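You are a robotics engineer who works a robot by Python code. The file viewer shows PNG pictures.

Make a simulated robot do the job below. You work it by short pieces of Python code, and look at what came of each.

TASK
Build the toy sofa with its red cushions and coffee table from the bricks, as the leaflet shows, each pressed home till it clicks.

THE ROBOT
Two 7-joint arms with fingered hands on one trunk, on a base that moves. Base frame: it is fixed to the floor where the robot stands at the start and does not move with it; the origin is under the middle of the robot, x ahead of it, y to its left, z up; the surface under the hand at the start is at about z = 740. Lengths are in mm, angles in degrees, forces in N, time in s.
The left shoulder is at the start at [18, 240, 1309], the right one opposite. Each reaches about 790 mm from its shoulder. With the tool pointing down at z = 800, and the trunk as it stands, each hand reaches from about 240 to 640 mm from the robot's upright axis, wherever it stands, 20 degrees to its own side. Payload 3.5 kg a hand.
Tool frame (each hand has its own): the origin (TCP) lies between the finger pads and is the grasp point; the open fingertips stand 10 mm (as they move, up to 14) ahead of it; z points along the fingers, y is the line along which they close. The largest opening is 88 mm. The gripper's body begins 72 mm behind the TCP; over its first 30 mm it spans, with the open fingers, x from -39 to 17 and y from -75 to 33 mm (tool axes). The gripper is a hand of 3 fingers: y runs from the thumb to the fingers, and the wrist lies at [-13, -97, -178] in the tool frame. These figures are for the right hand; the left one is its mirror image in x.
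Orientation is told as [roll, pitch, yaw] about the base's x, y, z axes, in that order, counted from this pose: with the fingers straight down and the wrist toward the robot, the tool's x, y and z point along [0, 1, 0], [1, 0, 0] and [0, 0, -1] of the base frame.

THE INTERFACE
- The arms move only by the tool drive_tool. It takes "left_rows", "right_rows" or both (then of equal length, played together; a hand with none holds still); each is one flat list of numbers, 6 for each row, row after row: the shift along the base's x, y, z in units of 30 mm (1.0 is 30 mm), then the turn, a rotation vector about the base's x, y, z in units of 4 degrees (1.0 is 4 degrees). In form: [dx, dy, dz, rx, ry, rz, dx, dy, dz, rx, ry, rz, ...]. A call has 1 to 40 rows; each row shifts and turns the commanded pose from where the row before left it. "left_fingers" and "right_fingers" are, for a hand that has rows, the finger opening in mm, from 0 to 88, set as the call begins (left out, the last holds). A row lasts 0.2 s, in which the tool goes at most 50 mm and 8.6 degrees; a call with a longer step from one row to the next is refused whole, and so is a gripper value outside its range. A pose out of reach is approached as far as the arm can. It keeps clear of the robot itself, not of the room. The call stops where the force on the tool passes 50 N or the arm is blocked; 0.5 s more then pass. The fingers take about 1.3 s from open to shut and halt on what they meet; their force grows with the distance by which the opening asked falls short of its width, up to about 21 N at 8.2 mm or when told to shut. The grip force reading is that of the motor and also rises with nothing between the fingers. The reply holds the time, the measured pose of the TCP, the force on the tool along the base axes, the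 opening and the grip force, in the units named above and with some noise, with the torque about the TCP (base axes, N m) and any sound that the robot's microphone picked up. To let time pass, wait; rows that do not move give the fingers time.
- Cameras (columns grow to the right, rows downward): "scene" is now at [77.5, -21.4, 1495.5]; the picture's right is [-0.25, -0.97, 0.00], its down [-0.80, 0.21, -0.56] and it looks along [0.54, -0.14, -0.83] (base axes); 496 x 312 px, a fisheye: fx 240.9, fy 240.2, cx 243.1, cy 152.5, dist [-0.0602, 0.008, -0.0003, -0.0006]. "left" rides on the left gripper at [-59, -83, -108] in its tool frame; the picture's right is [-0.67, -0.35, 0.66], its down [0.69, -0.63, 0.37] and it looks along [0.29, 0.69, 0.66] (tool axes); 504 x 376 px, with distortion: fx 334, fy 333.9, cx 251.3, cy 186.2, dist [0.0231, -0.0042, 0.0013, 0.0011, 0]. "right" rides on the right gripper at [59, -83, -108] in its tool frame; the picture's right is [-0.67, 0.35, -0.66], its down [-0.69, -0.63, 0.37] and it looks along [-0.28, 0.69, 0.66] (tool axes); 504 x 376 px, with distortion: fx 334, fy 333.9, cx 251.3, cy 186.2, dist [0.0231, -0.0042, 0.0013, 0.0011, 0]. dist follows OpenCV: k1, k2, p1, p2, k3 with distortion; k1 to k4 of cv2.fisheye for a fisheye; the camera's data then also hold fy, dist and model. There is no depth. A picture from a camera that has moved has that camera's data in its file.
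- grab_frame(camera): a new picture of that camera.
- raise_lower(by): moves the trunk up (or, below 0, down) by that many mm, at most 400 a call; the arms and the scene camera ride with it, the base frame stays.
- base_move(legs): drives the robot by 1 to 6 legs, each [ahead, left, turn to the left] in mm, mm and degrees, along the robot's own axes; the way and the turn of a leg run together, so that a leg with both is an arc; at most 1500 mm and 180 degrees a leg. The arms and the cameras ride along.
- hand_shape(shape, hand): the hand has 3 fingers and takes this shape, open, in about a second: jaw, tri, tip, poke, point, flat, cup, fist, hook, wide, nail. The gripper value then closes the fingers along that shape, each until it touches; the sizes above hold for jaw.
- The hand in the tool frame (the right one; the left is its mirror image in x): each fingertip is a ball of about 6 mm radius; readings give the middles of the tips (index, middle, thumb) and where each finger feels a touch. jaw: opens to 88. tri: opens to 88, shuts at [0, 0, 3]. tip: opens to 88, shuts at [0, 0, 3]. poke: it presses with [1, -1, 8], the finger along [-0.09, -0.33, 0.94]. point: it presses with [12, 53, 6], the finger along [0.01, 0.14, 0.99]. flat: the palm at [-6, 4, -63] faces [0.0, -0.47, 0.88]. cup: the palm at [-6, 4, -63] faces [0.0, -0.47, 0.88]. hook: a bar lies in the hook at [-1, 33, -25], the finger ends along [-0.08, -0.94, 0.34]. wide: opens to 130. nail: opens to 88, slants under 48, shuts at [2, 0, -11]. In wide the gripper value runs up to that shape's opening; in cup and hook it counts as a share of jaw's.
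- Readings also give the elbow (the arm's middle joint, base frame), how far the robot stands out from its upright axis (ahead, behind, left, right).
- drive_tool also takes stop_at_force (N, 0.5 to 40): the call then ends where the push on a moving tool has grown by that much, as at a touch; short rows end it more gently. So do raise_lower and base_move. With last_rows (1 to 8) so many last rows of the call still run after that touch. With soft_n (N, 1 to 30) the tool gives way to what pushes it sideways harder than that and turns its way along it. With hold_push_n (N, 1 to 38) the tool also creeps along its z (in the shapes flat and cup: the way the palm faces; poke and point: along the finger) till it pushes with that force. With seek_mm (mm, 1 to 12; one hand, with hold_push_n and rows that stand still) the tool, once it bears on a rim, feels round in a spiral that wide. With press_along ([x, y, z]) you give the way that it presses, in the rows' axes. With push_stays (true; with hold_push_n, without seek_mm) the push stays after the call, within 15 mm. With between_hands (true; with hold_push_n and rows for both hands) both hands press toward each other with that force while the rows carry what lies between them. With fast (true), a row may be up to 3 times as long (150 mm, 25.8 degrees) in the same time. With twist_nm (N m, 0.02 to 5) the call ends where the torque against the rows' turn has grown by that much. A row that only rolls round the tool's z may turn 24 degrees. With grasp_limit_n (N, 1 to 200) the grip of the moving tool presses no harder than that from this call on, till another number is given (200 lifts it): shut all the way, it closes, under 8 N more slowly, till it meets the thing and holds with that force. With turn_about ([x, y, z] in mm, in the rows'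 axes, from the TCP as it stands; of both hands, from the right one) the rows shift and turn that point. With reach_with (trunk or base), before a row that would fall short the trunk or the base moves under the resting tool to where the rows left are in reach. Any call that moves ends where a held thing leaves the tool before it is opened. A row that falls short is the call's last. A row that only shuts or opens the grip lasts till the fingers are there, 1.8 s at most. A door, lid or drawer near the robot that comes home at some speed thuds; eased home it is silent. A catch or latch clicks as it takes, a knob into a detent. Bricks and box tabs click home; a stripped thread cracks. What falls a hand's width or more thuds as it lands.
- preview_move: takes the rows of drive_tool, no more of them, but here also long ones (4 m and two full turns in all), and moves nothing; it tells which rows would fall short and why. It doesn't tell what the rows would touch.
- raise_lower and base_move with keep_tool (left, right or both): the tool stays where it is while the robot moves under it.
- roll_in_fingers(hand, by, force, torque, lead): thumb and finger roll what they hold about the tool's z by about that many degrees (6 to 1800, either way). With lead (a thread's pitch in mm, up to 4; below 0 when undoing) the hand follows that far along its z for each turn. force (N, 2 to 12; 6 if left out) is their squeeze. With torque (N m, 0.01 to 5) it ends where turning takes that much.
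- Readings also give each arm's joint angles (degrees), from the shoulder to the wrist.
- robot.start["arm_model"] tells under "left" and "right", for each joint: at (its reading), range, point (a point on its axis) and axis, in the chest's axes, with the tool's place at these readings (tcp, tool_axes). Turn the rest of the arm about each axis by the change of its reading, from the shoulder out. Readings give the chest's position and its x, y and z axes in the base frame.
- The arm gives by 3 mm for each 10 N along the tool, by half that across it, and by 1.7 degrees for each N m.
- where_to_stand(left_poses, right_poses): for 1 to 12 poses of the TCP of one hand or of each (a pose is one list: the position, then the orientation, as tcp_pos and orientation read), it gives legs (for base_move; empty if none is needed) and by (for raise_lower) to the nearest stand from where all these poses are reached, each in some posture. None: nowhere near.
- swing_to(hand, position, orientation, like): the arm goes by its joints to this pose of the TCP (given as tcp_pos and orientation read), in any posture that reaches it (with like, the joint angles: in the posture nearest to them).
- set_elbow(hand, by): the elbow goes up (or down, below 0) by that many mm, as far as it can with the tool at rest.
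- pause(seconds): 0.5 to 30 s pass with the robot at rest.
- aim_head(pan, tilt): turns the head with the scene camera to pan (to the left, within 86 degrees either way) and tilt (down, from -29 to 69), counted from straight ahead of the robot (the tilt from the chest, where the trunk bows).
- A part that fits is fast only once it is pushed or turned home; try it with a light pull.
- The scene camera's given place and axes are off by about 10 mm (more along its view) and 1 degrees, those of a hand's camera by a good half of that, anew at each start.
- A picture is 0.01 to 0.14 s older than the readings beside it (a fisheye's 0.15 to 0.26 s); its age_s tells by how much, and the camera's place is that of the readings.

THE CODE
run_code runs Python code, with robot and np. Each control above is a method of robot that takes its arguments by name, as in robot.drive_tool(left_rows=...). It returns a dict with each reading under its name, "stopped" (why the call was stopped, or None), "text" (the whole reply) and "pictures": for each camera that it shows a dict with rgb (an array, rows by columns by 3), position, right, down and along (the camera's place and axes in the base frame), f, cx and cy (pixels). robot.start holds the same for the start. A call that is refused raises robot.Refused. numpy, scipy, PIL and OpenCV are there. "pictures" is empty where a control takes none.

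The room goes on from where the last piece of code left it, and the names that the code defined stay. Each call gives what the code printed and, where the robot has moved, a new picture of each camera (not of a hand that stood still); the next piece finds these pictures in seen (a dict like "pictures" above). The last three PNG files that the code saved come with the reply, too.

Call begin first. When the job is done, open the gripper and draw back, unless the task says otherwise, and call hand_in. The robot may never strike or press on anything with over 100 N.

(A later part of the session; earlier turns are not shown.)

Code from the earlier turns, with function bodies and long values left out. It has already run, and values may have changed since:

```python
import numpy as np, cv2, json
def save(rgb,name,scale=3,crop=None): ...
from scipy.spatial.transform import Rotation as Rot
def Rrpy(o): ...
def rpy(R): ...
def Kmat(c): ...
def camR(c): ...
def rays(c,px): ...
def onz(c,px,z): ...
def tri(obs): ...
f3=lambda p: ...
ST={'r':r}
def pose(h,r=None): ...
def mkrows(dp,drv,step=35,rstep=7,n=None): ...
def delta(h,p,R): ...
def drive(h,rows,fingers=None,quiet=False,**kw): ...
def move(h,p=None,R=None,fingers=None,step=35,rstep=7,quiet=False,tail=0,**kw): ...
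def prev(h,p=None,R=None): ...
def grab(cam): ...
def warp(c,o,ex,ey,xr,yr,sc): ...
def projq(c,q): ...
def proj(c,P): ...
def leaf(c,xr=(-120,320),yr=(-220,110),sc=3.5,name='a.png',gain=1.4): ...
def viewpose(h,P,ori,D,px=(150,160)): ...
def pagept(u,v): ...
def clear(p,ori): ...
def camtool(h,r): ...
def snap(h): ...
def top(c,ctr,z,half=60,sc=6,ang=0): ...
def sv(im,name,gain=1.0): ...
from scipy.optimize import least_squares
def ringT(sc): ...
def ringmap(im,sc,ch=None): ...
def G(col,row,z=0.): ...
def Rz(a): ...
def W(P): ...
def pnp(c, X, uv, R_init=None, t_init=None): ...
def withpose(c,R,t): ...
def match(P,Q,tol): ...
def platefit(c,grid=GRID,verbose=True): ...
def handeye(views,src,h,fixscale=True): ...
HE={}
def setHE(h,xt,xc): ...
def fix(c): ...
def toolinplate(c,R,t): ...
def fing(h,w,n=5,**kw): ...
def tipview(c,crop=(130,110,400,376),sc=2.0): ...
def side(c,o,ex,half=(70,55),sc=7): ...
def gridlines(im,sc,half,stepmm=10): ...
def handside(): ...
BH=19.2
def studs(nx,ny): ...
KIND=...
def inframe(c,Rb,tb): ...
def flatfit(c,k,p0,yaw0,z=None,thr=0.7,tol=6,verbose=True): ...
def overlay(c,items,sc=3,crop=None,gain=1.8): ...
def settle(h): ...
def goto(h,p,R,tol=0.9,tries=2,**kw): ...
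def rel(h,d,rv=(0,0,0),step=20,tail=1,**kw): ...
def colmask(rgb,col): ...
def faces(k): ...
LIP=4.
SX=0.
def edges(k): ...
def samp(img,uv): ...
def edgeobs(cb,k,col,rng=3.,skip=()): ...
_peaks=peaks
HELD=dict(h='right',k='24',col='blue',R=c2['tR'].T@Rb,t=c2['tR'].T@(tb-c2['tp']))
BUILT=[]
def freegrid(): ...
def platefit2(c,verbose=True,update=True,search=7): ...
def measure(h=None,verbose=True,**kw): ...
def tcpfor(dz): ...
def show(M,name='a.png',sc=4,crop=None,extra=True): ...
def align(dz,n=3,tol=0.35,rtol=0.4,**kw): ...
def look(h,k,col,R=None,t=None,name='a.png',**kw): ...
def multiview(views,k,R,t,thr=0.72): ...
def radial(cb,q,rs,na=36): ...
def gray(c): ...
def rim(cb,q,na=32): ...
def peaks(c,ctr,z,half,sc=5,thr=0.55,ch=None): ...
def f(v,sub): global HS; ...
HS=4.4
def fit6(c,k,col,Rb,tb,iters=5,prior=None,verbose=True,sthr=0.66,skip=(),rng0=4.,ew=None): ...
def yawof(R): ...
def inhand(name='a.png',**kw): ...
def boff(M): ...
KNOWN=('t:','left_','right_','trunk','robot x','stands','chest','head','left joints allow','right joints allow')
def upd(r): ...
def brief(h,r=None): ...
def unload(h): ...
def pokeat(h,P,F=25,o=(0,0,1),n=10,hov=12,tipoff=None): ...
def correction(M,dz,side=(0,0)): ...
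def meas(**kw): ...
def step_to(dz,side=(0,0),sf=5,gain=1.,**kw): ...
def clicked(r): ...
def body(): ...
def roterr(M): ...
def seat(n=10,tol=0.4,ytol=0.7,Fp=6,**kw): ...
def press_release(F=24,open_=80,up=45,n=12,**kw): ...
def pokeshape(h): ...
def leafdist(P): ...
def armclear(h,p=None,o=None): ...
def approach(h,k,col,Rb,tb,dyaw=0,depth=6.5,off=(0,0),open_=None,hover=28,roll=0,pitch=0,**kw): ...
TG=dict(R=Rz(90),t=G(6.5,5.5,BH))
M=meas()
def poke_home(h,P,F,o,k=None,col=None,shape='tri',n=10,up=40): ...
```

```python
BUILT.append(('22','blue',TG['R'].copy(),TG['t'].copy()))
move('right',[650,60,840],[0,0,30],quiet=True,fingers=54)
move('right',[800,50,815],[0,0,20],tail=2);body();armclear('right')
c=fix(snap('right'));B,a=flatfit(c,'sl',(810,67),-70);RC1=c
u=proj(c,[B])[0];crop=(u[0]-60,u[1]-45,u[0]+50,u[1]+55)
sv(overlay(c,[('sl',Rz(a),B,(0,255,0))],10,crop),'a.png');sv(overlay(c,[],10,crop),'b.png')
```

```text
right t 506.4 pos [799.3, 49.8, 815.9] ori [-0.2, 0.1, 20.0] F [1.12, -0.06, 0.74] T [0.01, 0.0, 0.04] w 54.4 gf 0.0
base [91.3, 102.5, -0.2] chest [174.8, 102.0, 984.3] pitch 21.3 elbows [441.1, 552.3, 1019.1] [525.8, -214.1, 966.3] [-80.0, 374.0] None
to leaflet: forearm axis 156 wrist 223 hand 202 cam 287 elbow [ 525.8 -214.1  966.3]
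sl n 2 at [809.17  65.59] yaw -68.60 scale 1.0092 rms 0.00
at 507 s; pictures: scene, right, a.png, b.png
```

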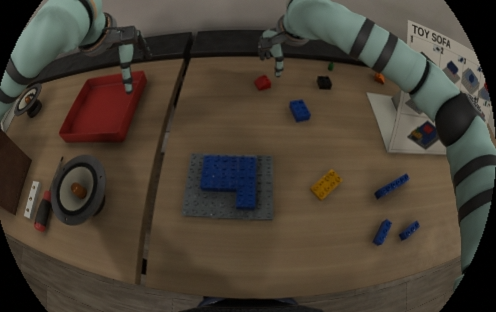

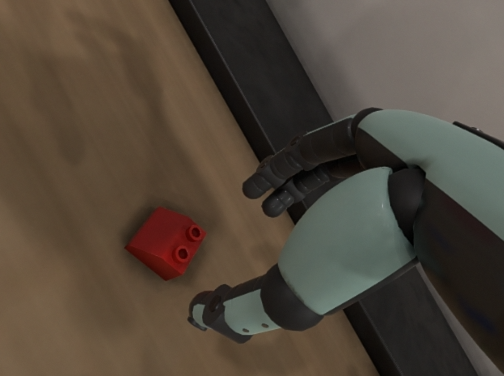

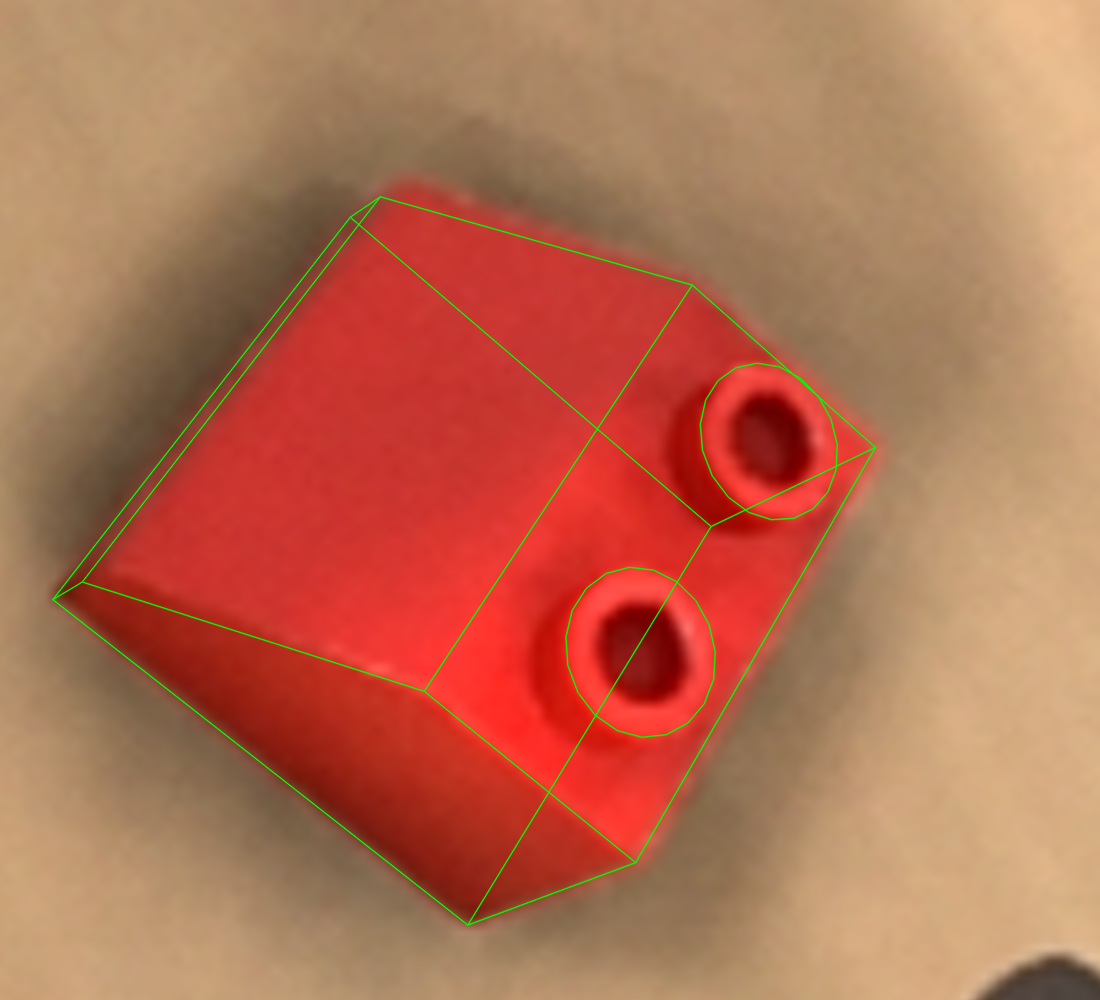

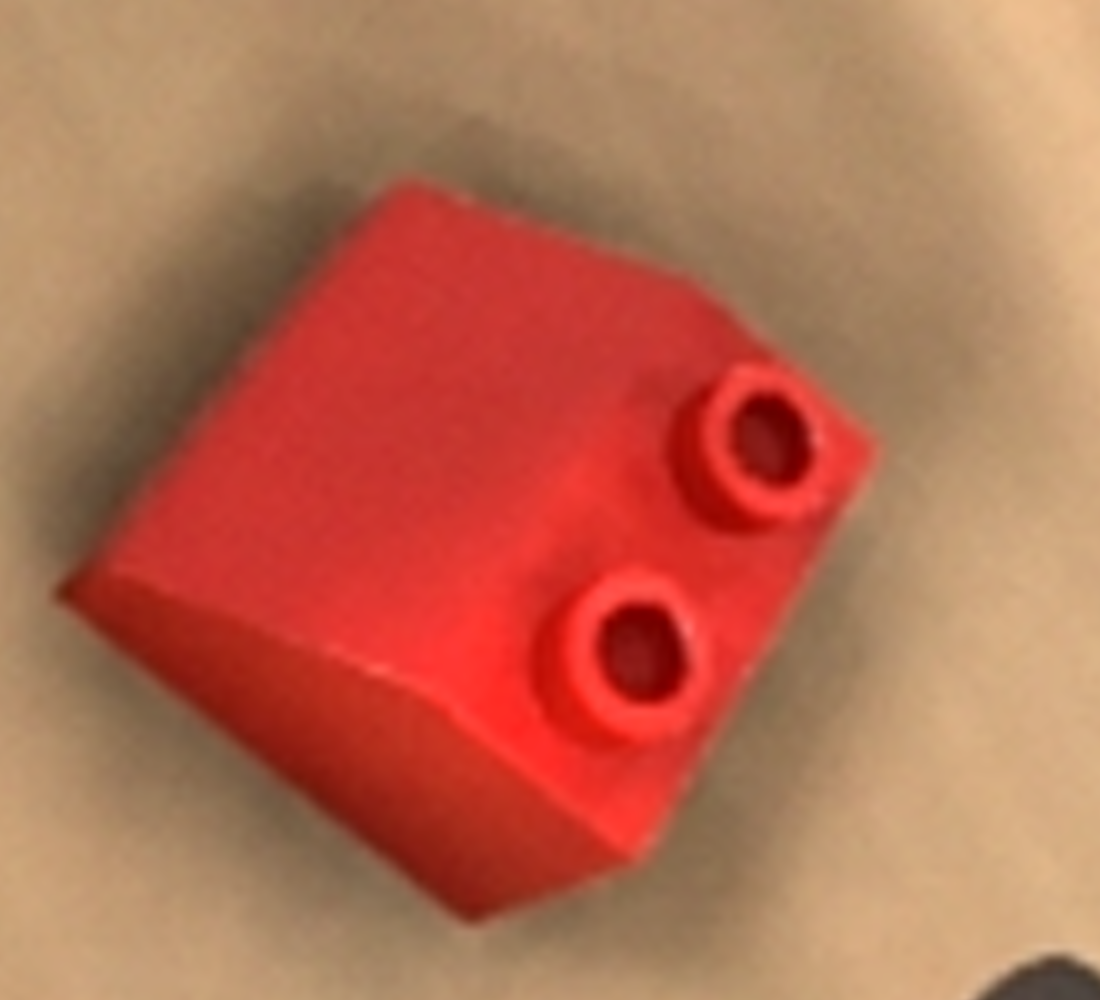

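```python
def faces(k):
    K=KIND[k];a,b=K['L']/2,K['Wd']/2;zt,zb=-HS,-HS-K['H']
    F=[((0,0,1),zt),((0,0,-1),-zb),((1,0,0),a),((-1,0,0),a),((0,1,0),b),((0,-1,0),b)]
    if k=='sl':
        n=np.array([-(zt-zb-LIP),0,a+SX]);n=n/np.linalg.norm(n);F.append((n,n@np.array([SX,0,zt])))
    return [(np.array(n,float),d) for n,d in F]
LIP=6.8
Rb,tb=fit6(c,'sl','red',Rz(a),B,prior=3)
for it in range(2):
    cb=inframe(c,Rb,tb);eo=edgeobs(cb,'sl','red',2.5)
    def f(v):
        global LIP,SX
        LIP,SX=v;E=edges('sl');P=np.array([E[o[0]][0]*(1-o[1])+E[o[0]][1]*o[1] for o in eo])
        return ((proj(cb,P)-np.array([o[2] for o in eo]))*np.array([o[3] for o in eo])).sum(1)
    o=least_squares(f,[LIP,SX],loss='cauchy',f_scale=.3);f(o.x);print(o.x)
    Rb,tb=fit6(c,'sl','red',Rz(a),B,prior=3)
sv(overlay(c,[('sl',Rb,tb,(0,255,0))],10,crop),'a.png')
```

```text
fit sl studs 2 edge pts 116 at [809.01  65.52 761.56] rpy [  0.04  -0.02 -68.62]
[ 7.18 -0.27]
fit sl studs 2 edge pts 116 at [809.07  65.5  761.45] rpy [  0.03  -0.02 -68.6 ]
[ 7.24 -0.31]
fit sl studs 2 edge pts 116 at [809.09  65.49 761.43] rpy [  0.03  -0.02 -68.6 ]
at 507 s; pictures: a.png
```

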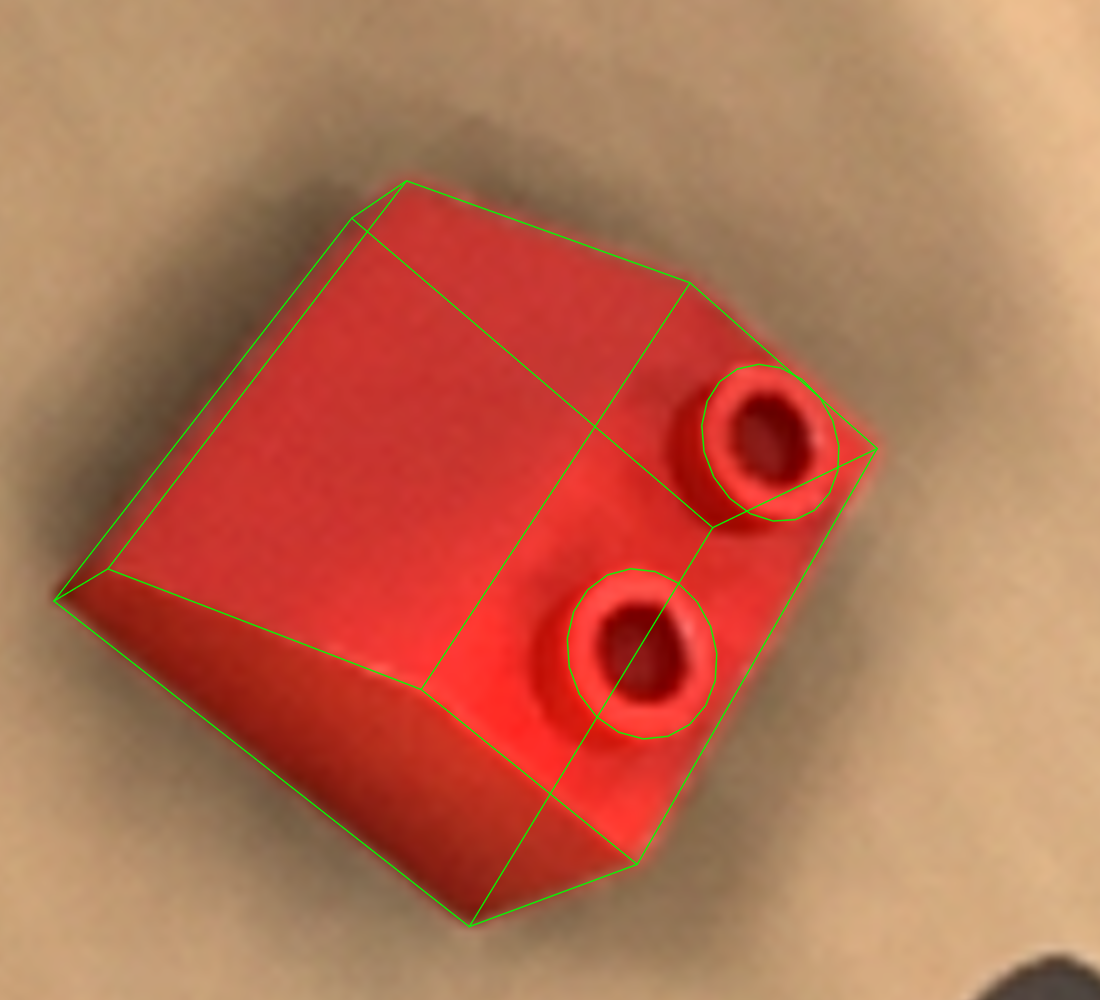

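```python
c,Rb,tb=approach('right','sl','red',Rb,tb,dyaw=90,depth=7.5,off=(2.5,0),open_=54)
fing('right',0,8);brief('right')
rel('right',(0,0,70),step=12,quiet=True)
inhand()
TG=dict(R=np.eye(3),t=G(5.5,2.5,2*BH))
move('right',[650,60,840],[0,0,55],quiet=True)
p,R=tcpfor(35);r=prev('right',p,R)
if 'every row' in r['text']:
    goto('right',p,R);brief('right');body()
    M=measure();show(M,'b.png')
```

```text
fit sl studs 2 edge pts 88 at [808.73  65.7  761.95] rpy [  0.3    0.12 -68.54]
fit sl studs 2 edge pts 87 at [809.21  66.4  761.8 ] rpy [  0.47   0.07 -68.7 ]
fit sl studs 2 edge pts 105 at [809.4   65.7  762.03] rpy [  0.19   0.14 -68.72]
fit sl studs 2 edge pts 98 at [808.25  65.85 761.72] rpy [  0.22   0.22 -68.78]
in tool [ 1.64  0.23 -7.83]
right t 516.3 pos [809.0, 63.9, 753.5] ori [-0.2, 0.3, 21.4] F [0.18, 0.08, 0.33] T [-0.01, 0.03, -0.01] w 22.3 gf 21.3
fit sl studs 1 edge pts 62 at [808.24  64.56 831.76] rpy [  0.37   1.   -69.05]
in tool [ 0.8  -1.61 -7.85] tips [[6.9, 16.4, 3.5], [-7.8, 17.4, 3.1], [0.1, -21.3, 2.1]] touch [[6.9, 13.7, 2.7], [-8.6, 13.1, 3.4], [-0.3, -16.4, 2.5]]
every row is in reach
right fingertips at the last pose, as now bent (base frame): [[553.0, 139.0, 814.0], [568.0, 138.0, 815.0], [559.0, 100.0, 816.0]]
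right t 523.4 pos [559.6, 124.3, 816.4] ori [-0.4, 0.3, 87.7] F [0.7, -0.1, 0.3] T [0.0, 0.0, -0.01] w 21.8 gf 21.1
base [91.3, 102.5, -0.2] chest [175.3, 102.0, 984.3] pitch 21.3 elbows [441.1, 552.3, 1019.1] [505.5, -250.9, 938.9] [-80.0, 374.0] None
plate n 49 rms 0.12 at [543.37 139.5  750.21] rpy [-0.18  0.09 -2.59]
 held: studs 1 edges 88 in tool [ 0.98 -2.33 -8.59] | off target [-0.26 -0.98 36.36] rot [0.02 0.57 0.8 ]
at 524 s; pictures: scene, right, a.png, b.png
```

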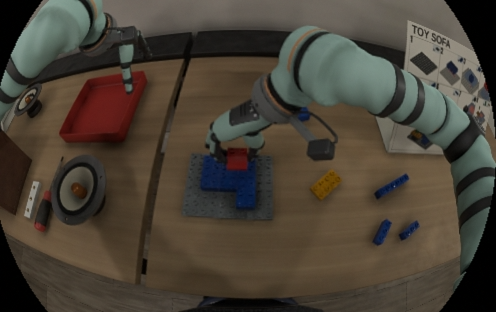

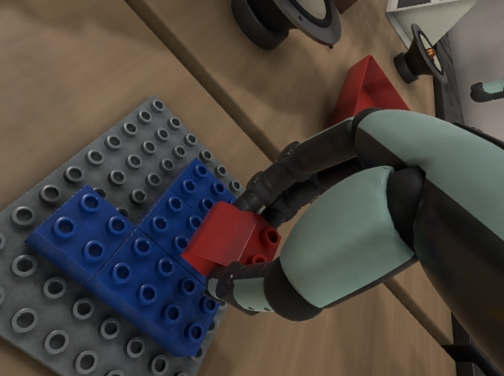

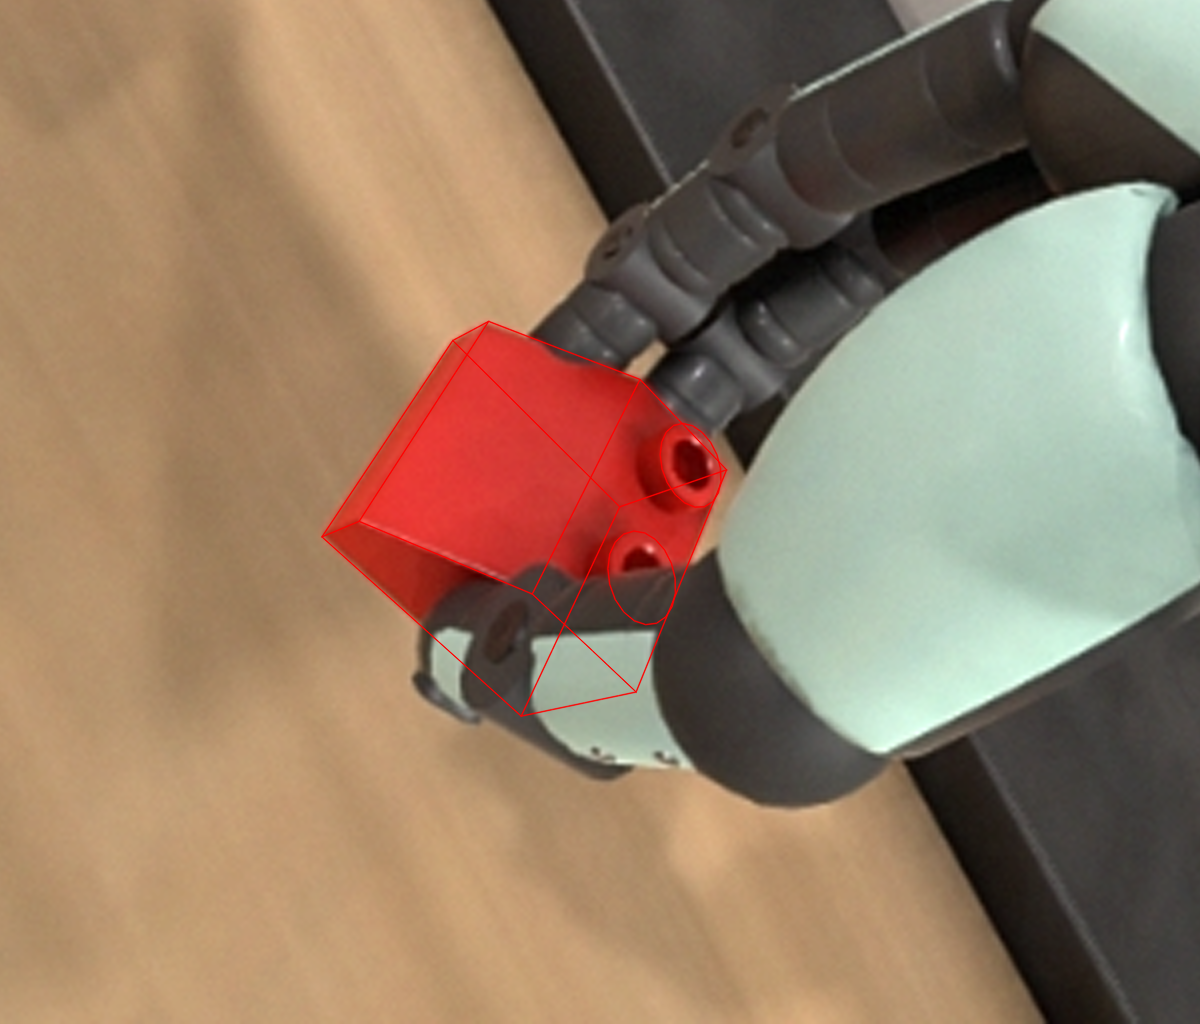

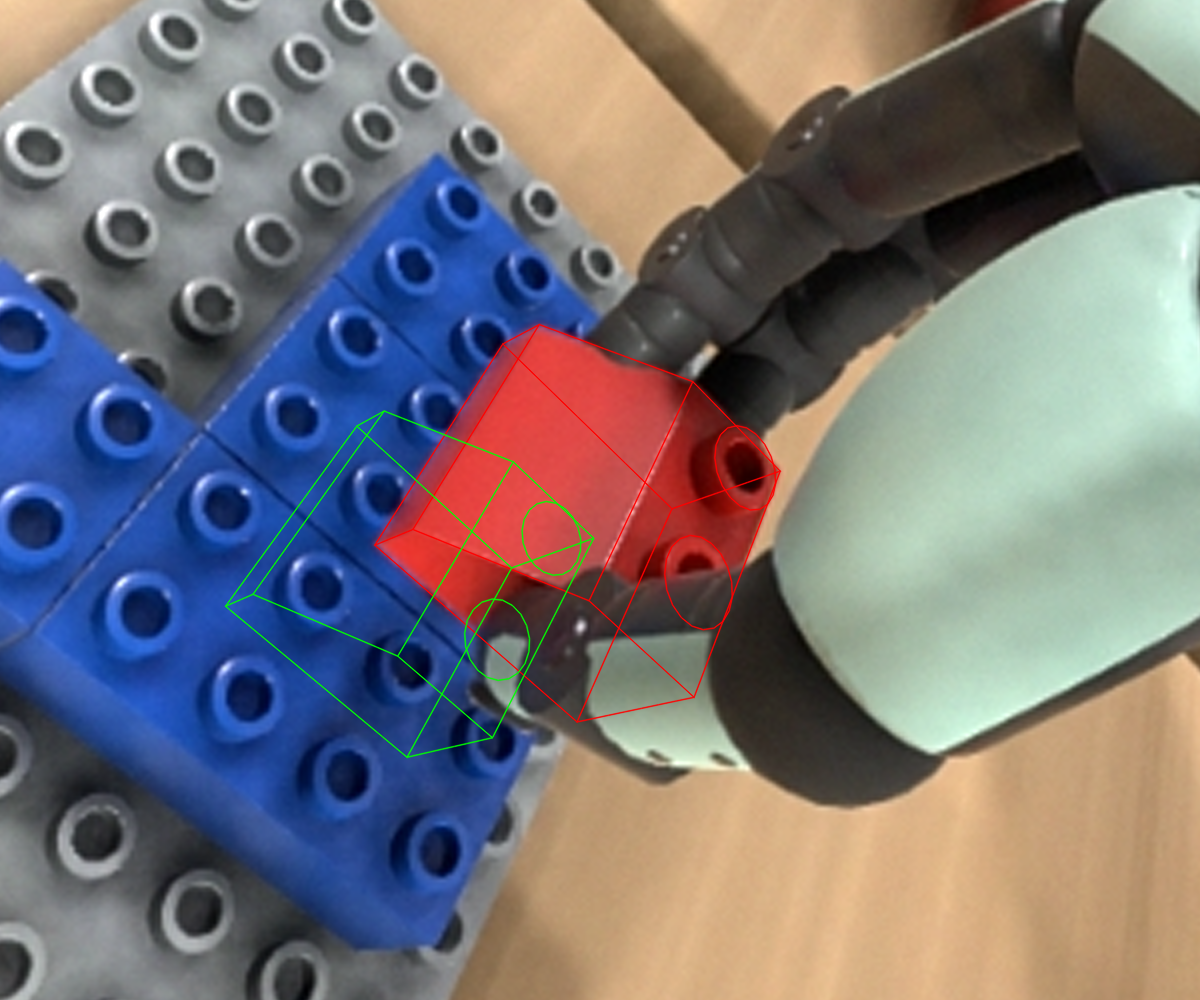

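```python
def measure(h=None,verbose=True,**kw):
    h=h or HELD['h'];c=fix(snap(h));cp=platefit2(c,verbose)
    Rt=camR(cp)@HE[h]['M'].T;pt=cp['position']-Rt@HE[h]['p']
    Rb,tb=fit6(cp,HELD['k'],HELD['col'],Rt@HELD['R'],pt+Rt@HELD['t'],verbose=False,**kw)
    HELD['R']=Rt.T@Rb;HELD['t']=Rt.T@(tb-pt)
    ray=tb+Rb@[0,0,-12]-cp['position'];ray/=np.linalg.norm(ray);tb=tb+ray*ST.get('bias',0)
    M=dict(c=c,cp=cp,Rt=Rt,pt=pt,Rb=Rb,tb=tb,ray=ray);ST['M']=M
    if verbose: print(' held: studs',fit6.ns,'edges',len(fit6.eo),'in tool',HELD['t'],'| off target',tb-TG['t'],'rot',Rot.from_matrix(Rb@TG['R'].T).as_euler('xyz',degrees=True))
    return M
def calbias(side,F=5,**kw):
    h=HELD['h'];ST['bias']=0
    step_to(7,side,**kw)
    drive(h,[0]*6*7,hold_push_n=F,quiet=True,press_along=[0,0,-1]);M=meas(**kw)
    assert ST['r'][h+'_mean force'][2]>2
    ST['bias']=(4.2-boff(M)[2])/M['ray'][2];print('bias',ST['bias'],'ray',M['ray'])
    rel(h,(0,0,F*0.3+1.5),quiet=True);return meas(**kw)
step_to(15,(-2.5,-2.5))
calbias((-2.5,-2.5))
ok=seat(ytol=1.2,Fp=5);print(ok);show(ST['M'])
```

```text
n44 s1 e92 bottom [-1.31 -2.43 14.48] rot [ 0.03 -0.35  0.34] tool [ 1.07 -2.46 -8.7 ] F [-0.35, 0.23, -0.03] plate [543.74 138.03] -2.63
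  n44 s1 e92 bottom [-2.48 -2.83  7.32] rot [-0.07  0.26 -0.18] tool [ 1.08 -2.51 -8.78] F [-0.16, -0.17, -0.11] plate [544.06 139.78] -2.52
  n42 s1 e93 bottom [-2.56 -2.1   4.22] rot [ 0.62  0.07 -1.04] tool [ 1.55 -2.47 -9.2 ] F [0.4, -0.4, 3.49] plate [543.91 138.2 ] -2.63
bias 0.026480018071700875 ray [ 0.38  0.56 -0.73]
  n42 s1 e92 bottom [-2.51 -2.84  5.41] rot [-0.02 -0.16 -1.38] tool [ 1.73 -2.32 -8.84] F [0.12, -0.01, -0.12] plate [543.48 138.38] -2.63
  n43 s1 e91 bottom [-0.41 -0.21  4.87] rot [-0.07 -0.67 -0.77] tool [ 1.69 -2.25 -8.79] F [-0.17, 0.03, 0.37] plate [544.59 139.05] -2.64
  n41 s1 e92 bottom [0.63 0.32 4.73] rot [-0.54  0.07  1.94] tool [ 1.34 -2.28 -8.89] F [0.53, -0.05, -0.43] plate [543.87 138.81] -2.58
  n42 s1 e91 bottom [-0.48 -0.06  5.3 ] rot [-0.11  0.27  0.52] tool [ 1.31 -2.28 -8.9 ] F [-0.16, -0.32, -0.25] plate [544.18 140.5 ] -2.59
  n42 s1 e92 bottom [ 0.03 -0.2   4.39] rot [-0.09 -0.31 -0.04] tool [ 1.31 -2.26 -8.86] F [-0.07, 0.14, -0.04] plate [543.65 138.1 ] -2.59
  n42 s1 e93 bottom [-0.09 -0.03  3.21] rot [-0.01  0.21  0.09] tool [ 1.24 -2.29 -9.38] F [0.46, 0.64, 5.92] plate [544.14 139.94] -2.55
True
at 537 s; pictures: scene, right, a.png
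```

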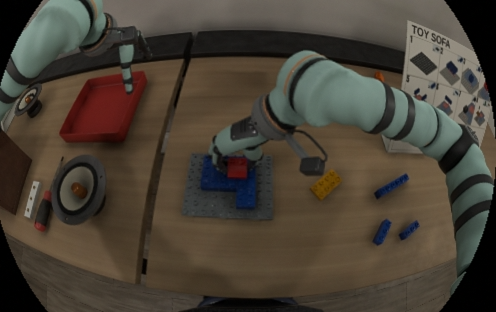

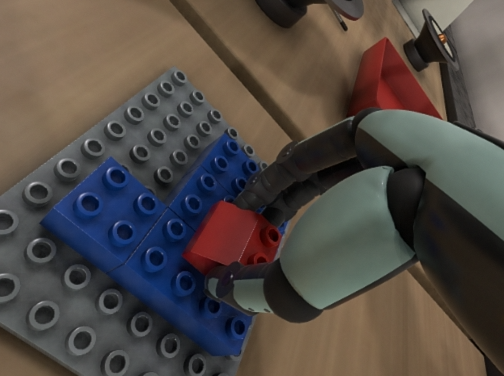

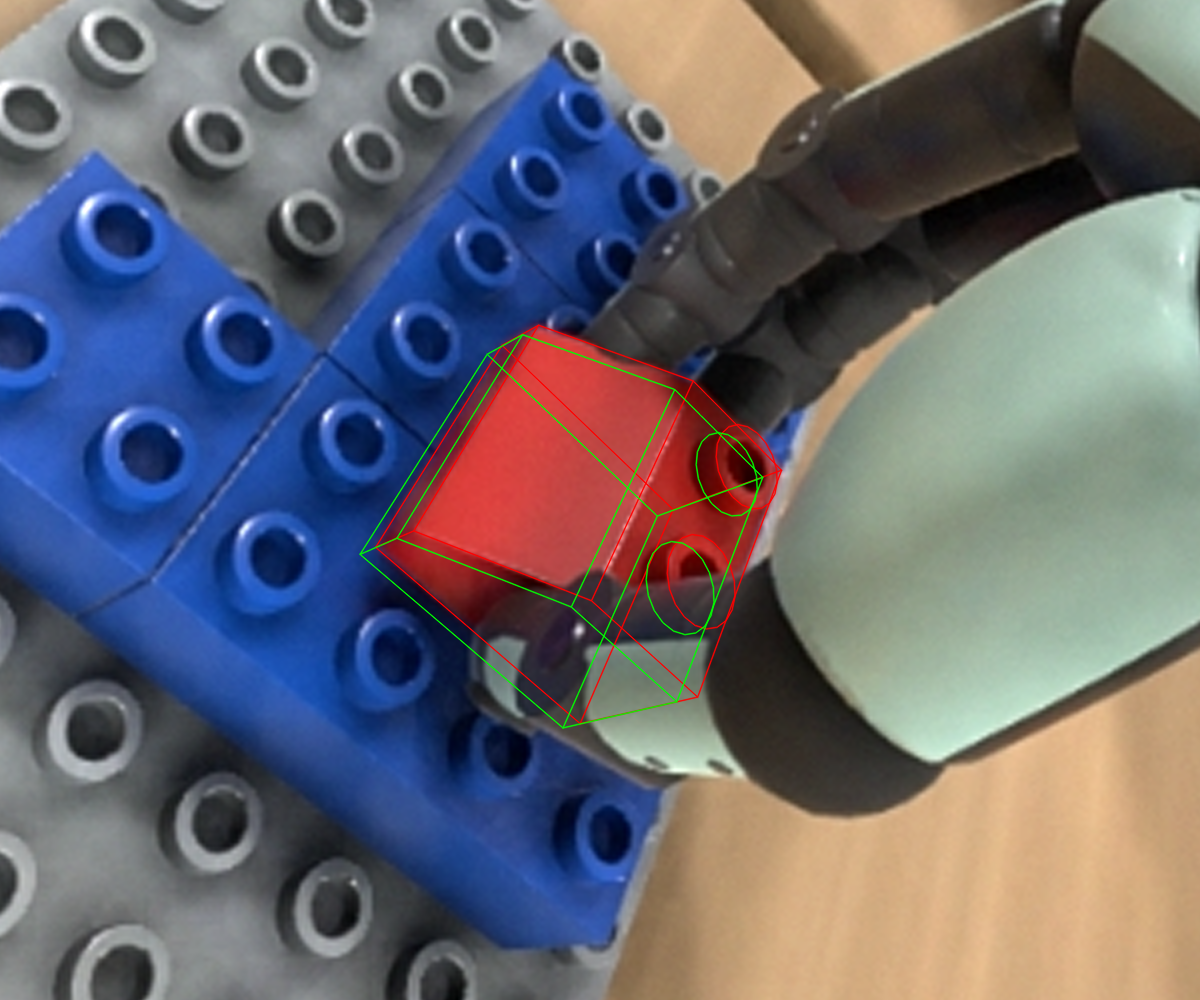

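```python
SND=[]
def upd(r):
    ST['r']=r
    for l in r['text'].split('\n'):
        if l and not l.startswith(KNOWN):
            print('   >>',l[:200])
            if l.startswith('heard'): SND.append((r['t'],l))
    return r
def press_release(F=20,open_=50,up=45,n=10,dolook=True,**kw):
    h=HELD['h'];n0=len(SND)
    r=drive(h,[0]*6*n,hold_push_n=F,press_along=[0,0,-1]);M=meas(**kw)
    drive(h,[0]*6*7,hold_push_n=4,press_along=[0,0,-1],quiet=True)
    drive(h,[0]*6*5,fingers=0,grasp_limit_n=6,hold_push_n=2,press_along=[0,0,-1])
    fing(h,open_,5,grasp_limit_n=200);rel(h,(0,0,up),step=10,quiet=True);ST['bias']=0
    if dolook: M=look(h,HELD['k'],HELD['col'],**kw)
    print('sounds',SND[n0:])
press_release(F=19)
```

```text
right t 539.1 pos [561.1, 125.0, 779.6] ori [-0.8, -0.1, 86.7] F [1.22, 0.25, 16.16] T [-0.04, 0.03, 0.0] w 22.5 gf 20.9
  n41 s1 e94 bottom [ 0.01 -0.02  0.45] rot [ 0.44 -0.31  0.05] tool [ 1.17 -2.51 -9.75] F [1.52, 0.11, 18.09] plate [544.63 139.35] -2.60
right t 542.5 pos [561.1, 124.7, 779.4] ori [-0.6, 0.0, 86.7] F [0.16, 0.48, 2.66] T [0.03, -0.01, -0.07] w 25.8 gf 6.1
plate n 52 rms 0.10 at [544.68 141.98 750.42] rpy [-0.15 -0.04 -2.65]
 brick: studs 2 edges 107 off target [-0.21 -0.15  0.38] rot [ 0.65 -0.83 -0.09]
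sounds []
at 547 s; pictures: scene, right, a.png
```

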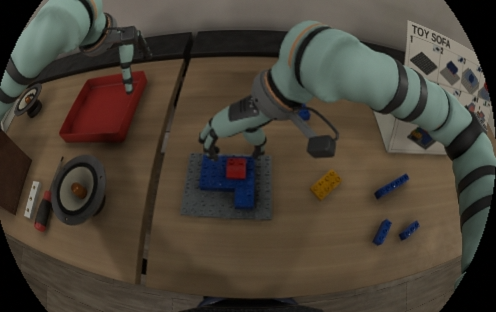

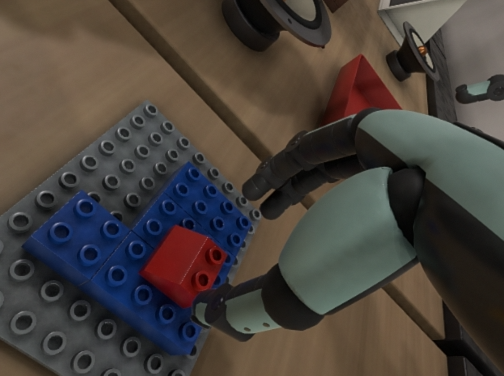

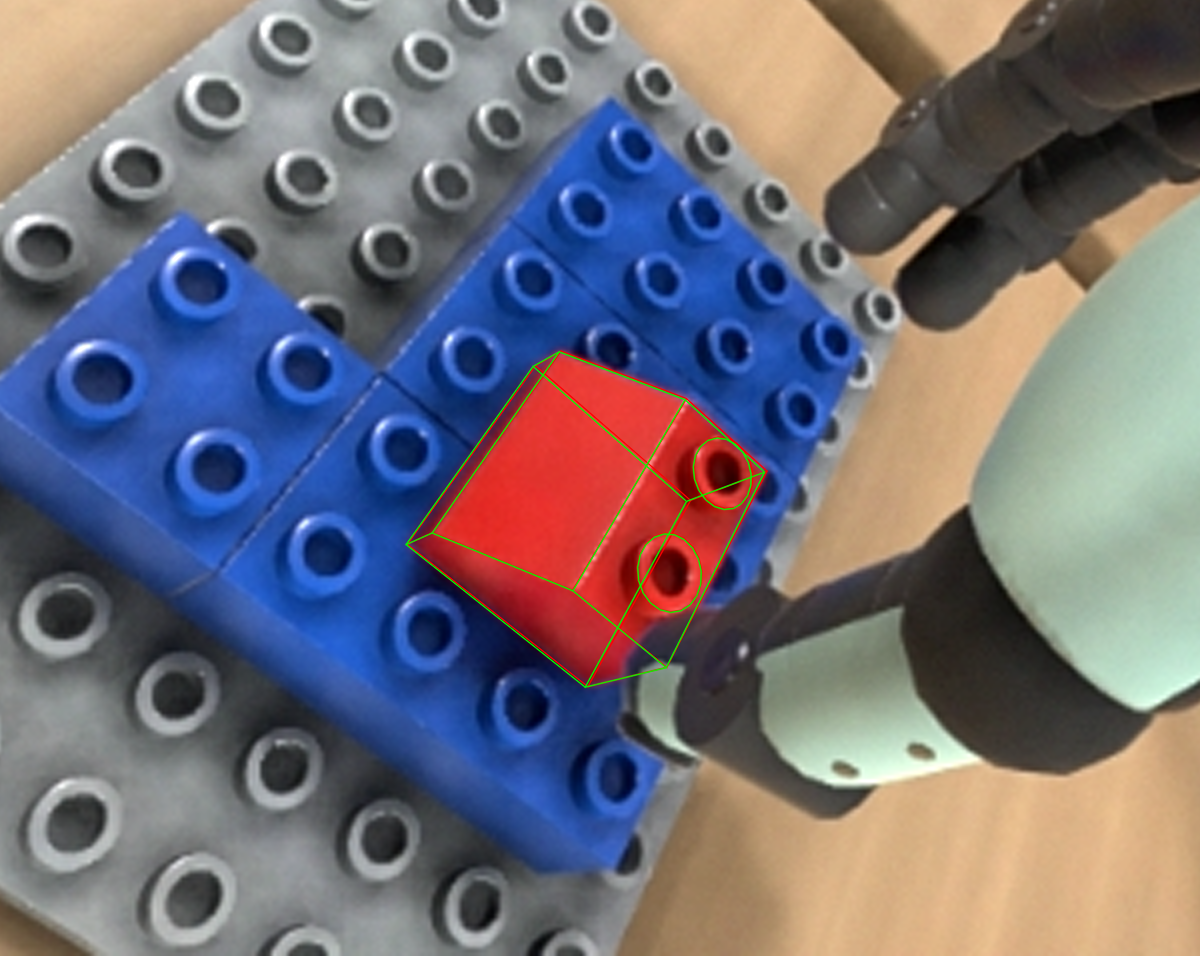

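```python
poke_home('right',W(TG['t']+[4,0,-2.5]),22,(0,0,80),'sl','red');body()
```

```text
tip [1.8, 1.7, 3.0]
   >> stopped in row 9 (right hand): the force on the tool changed by as much as was asked; the commanded pose now lies on the row's line, as far along as the tool got
right t 555.4 pos [562.9, 123.1, 794.6] ori [-0.2, 0.1, 80.0] F [-1.1, 0.2, -0.6] T [0.0, 0.0, -0.02] w 0.0 gf 0.0
touch at dz -0.7196784766573501 None
   >> heard: click
right t 557.6 pos [563.3, 126.1, 793.0] ori [-0.2, -0.5, 79.9] F [3.79, 1.91, 19.12] T [0.09, 0.08, 0.01] w 0.0 gf 0.0
[2.3, -1.1, 1.6] [[4.7, 0.2, 8.2], None, None]
plate n 52 rms 0.11 at [544.13 142.63 750.28] rpy [-0.06  0.02 -2.57]
 brick: studs 2 edges 139 off target [-0.26 -0.26  0.39] rot [ 0.58 -0.89  0.08]
base [91.3, 102.5, -0.2] chest [174.7, 102.7, 986.1] pitch 21.3 elbows [440.3, 553.7, 1015.7] [509.9, -252.9, 958.7] [-80.0, 374.0] None
at 562 s; pictures: scene, right, a.png
```

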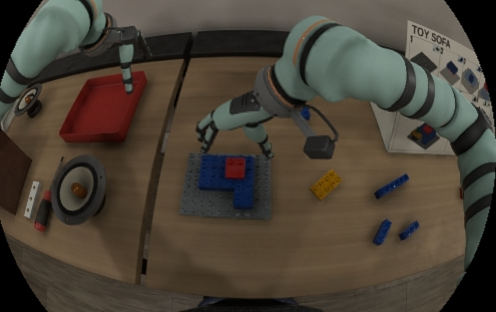

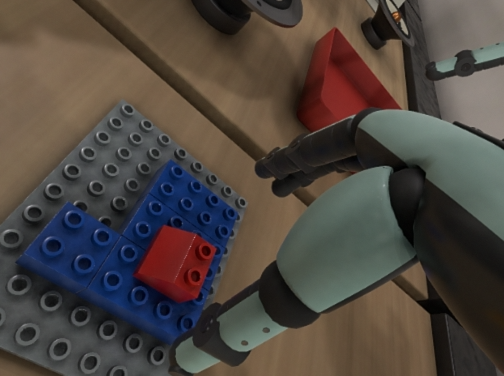

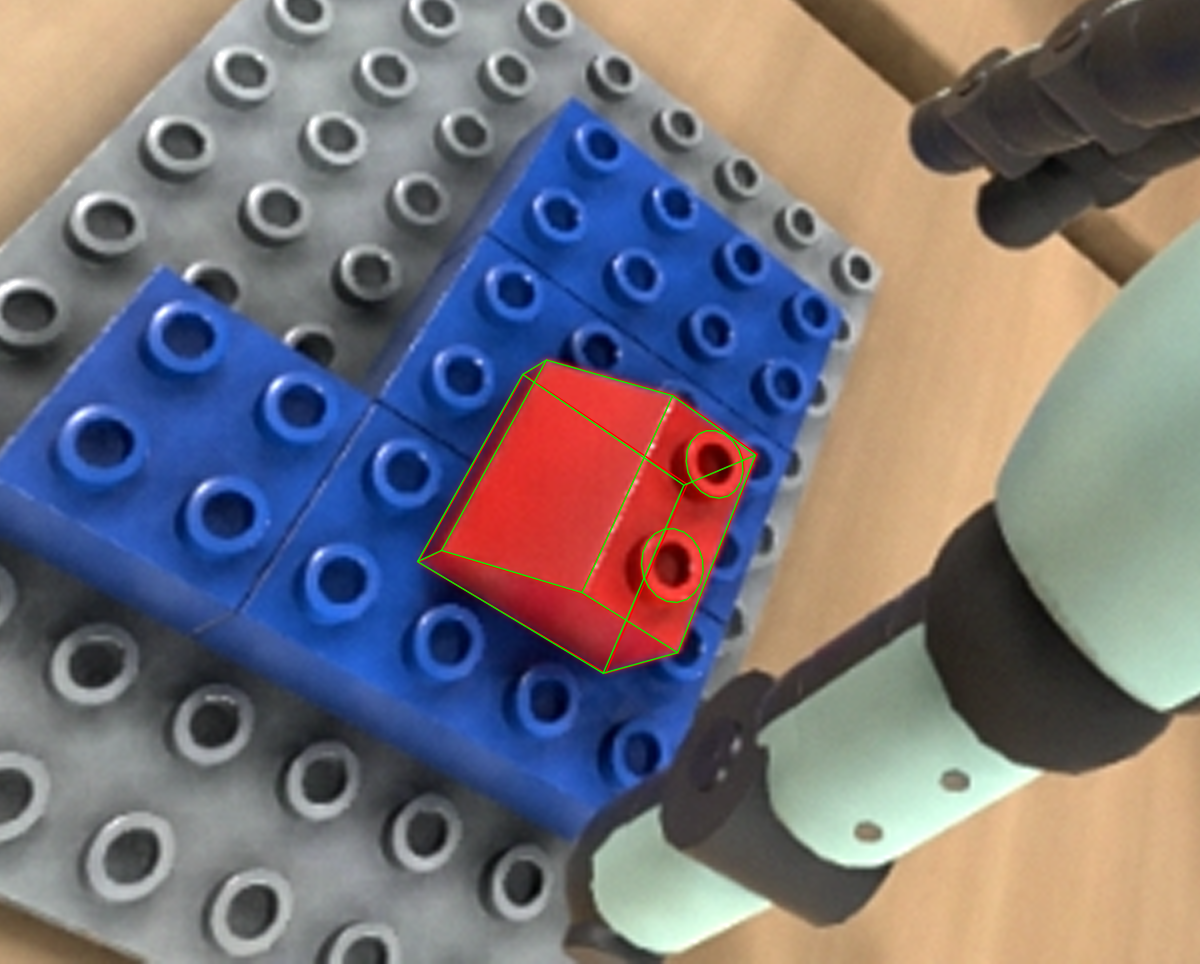

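```python
VW=[ST['M']['cp']]
move('right',viewpose('right',W(TG['t']),[0,-15,0],185,px=(170,200)),[0,-15,0],tail=1,quiet=True);body()
M=look('right','sl','red',name=None);VW.append(M['cp'])
def studcheck(views,pts):
    out=[]
    for q in pts:
        obs=[]
        for cp in views:
            pk=peaks(cp,q,q[2],9,thr=0.6)
            if len(pk):
                d=np.linalg.norm(pk[:,:2]-q[:2],axis=1)
                if d.min()<2.5: obs.append((cp,proj(cp,pk[d.argmin(),:3])[0]))
        out.append(tri(obs)-q if len(obs)>=2 else np.full(3,np.nan))
    return np.array(out)
print(studcheck(VW,KIND['sl']['S']+TG['t']))
BUILT.append(('sl','red',TG['R'].copy(),TG['t'].copy()))
move('right',[480,-150,880],[0,0,0],quiet=True);armclear('right')
move('right',[450,-480,870],[0,0,-20],tail=2);armclear('right');body()
c=fix(snap('right'));sv(top(c,(480,-465),761.3,60,8),'a.png',1.5);print(peaks(c,(480,-465),761.3,50,thr=0.7))
```

```text
base [91.3, 102.4, -0.2] chest [176.0, 102.9, 982.6] pitch 21.5 elbows [439.9, 549.7, 1017.1] [491.4, -118.1, 1150.5] [-80.0, 374.0] None
plate n 45 rms 0.09 at [544.48 144.58 749.86] rpy [-0.04  0.18 -2.56]
 brick: studs 2 edges 102 off target [-0.31  0.08  0.14] rot [-0.44 -1.19 -0.43]
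[[-0.08 -0.    0.13]
 [-0.05 -0.    0.04]]
   >> right hand out of reach, approached as far as the arm can: row 2 (row 2: joint 4, 7 at its end (1 is at the shoulder); short by 19.0 mm and 1.0 degrees)
to leaflet: forearm axis 403 wrist 403 hand 251 cam 412 elbow [ 408.3  -91.6 1244.1]
   >> right hand out of reach, approached as far as the arm can: row 1 (row 1: joint 1, 4, 7 at its end (1 is at the shoulder); short by 33.0 mm and 1.0 degrees)
right t 567.4 pos [525.5, 51.8, 834.3] ori [-0.2, -12.0, -0.3] F [-1.0, -0.3, 0.4] T [0.02, -0.02, -0.02] w 82.6 gf 0.1
to leaflet: forearm axis 401 wrist 401 hand 249 cam 411 elbow [ 397.6  -86.4 1250.1]
base [91.3, 102.5, -0.2] chest [173.6, 102.4, 985.1] pitch 21.2 elbows [440.5, 550.4, 1018.3] [397.6, -86.4, 1250.1] [-80.0, 374.0] None
[]
at 568 s; pictures: scene, right, a.png
```

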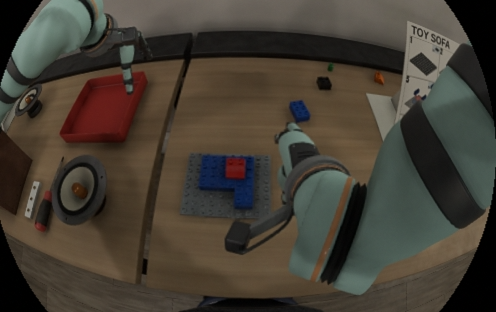

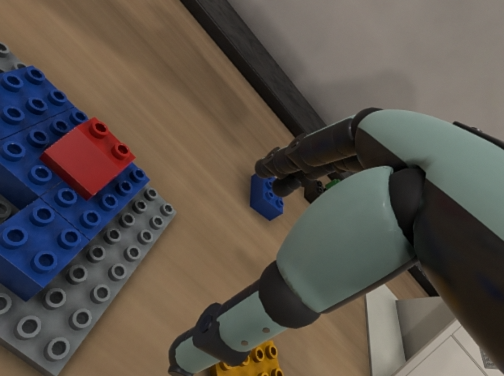

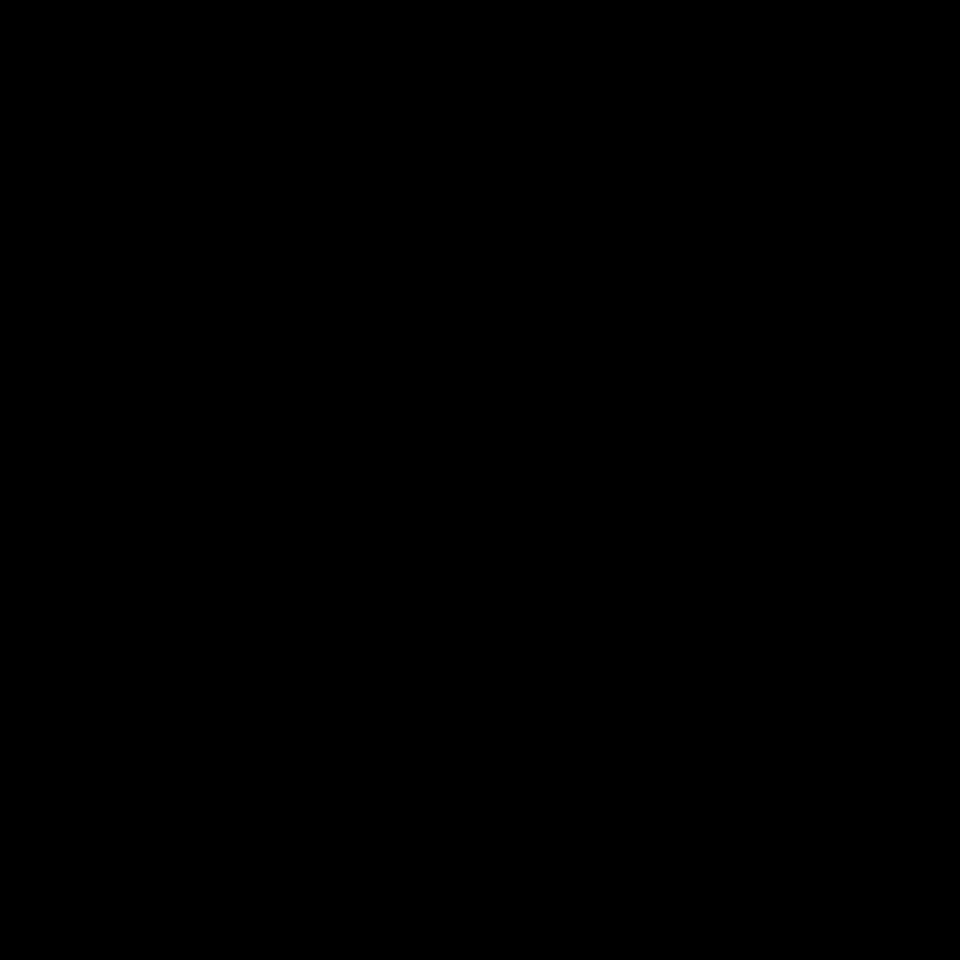

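```python
move('right',[680,0,860],[0,0,0],tail=0,fingers=54);body()
upd(robot.set_elbow(hand='right',by=-100));body();armclear('right')
move('right',[790,-85,820],[-5,0,3],tail=2);body();armclear('right')
c=fix(snap('right'));B,a=flatfit(c,'22',(819,-95),3,thr=0.6)
Rb,tb=fit6(c,'22','black',Rz(a),B,prior=0.5)
sv(overlay(c,[('22',Rb,tb,(255,0,0))],3,gain=2.5),'a.png');armclear('right',B-[0,0,7],[0,0,a])
print(peaks(c,(892,-134),761.3,15,thr=0.6))
```

```text
right t 569.3 pos [679.3, -2.4, 860.3] ori [0.2, 0.1, 0.2] F [-0.9, -0.7, -0.1] T [0.04, 0.0, 0.01] w 54.7 gf 0.1
base [91.3, 102.5, -0.2] chest [175.2, 101.6, 985.4] pitch 21.3 elbows [440.5, 550.4, 1018.3] [452.6, -240.6, 1168.1] [-80.0, 374.0] None
base [91.0, 102.4, -0.2] chest [172.4, 101.8, 983.8] pitch 21.3 elbows [441.2, 552.9, 1018.9] [479.5, -288.2, 1066.7] [-80.0, 374.0] None
to leaflet: forearm axis 237 wrist 268 hand 173 cam 300 elbow [ 479.5 -288.2 1066.7]
right t 572.1 pos [794.1, -84.2, 820.2] ori [-5.3, 0.2, 2.9] F [0.32, -0.15, -0.09] T [-0.03, 0.03, 0.03] w 55.0 gf 0.1
base [91.3, 102.5, -0.2] chest [176.5, 101.7, 984.4] pitch 21.5 elbows [439.6, 553.1, 1019.1] [490.7, -289.9, 1020.3] [-80.0, 374.0] None
to leaflet: forearm axis 129 wrist 141 hand 93 cam 191 elbow [ 490.7 -289.9 1020.3]
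Traceback (most recent call last):
  File "code77", line 5, in <module>
    c=fix(snap('right'));B,a=flatfit(c,'22',(819,-95),3,thr=0.6)
                             ~~~~~~~^^^^^^^^^^^^^^^^^^^^^^^^^^^^
  File "code23", line 35, in flatfit
    _,a,t,i,j=best
    ^^^^^^^^^
ValueError: not enough values to unpack (expected 5, got 1)
at 573 s; pictures: scene, right
```

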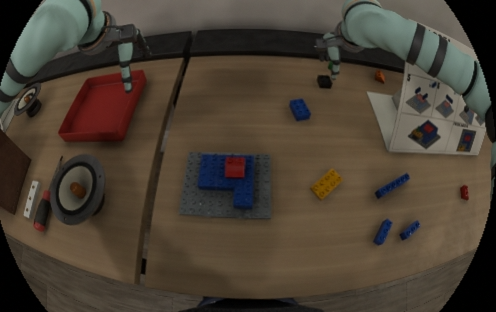

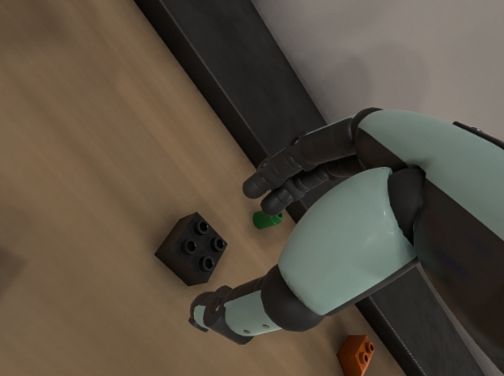

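```python
print(_peaks(c,(819,-95),761.3,30,5,0.5))
for p in _peaks(c,(819,-95),761.3,25,5,0.6): print(rim(c,p[:3]))
sv(top(c,(819,-95),761.3,35,14),'a.png',4)
print(c['rgb'][240:275:3,175:215:5].reshape(-1,3)[::5])
```

```text
[[821.83 -99.86 761.3    0.52]
 [820.42 -84.54 761.3    0.54]
 [804.67 -85.07 761.3    0.5 ]]
[[38 30 23]
 [27 26 25]
 [22 21 21]
 [ 6  6  5]
 [39 39 39]
 [18 17 16]
 [24 24 23]
 [30 31 28]
 [29 24 18]
 [26 25 24]
 [23 21 21]
 [33 31 31]
 [21 21 18]
 [28 23 16]
 [17 16 15]
 [31 28 23]
 [19 16 10]
 [20 21 19]
 [25 21 15]
 [32 29 25]]
at 573 s; pictures: a.png
```

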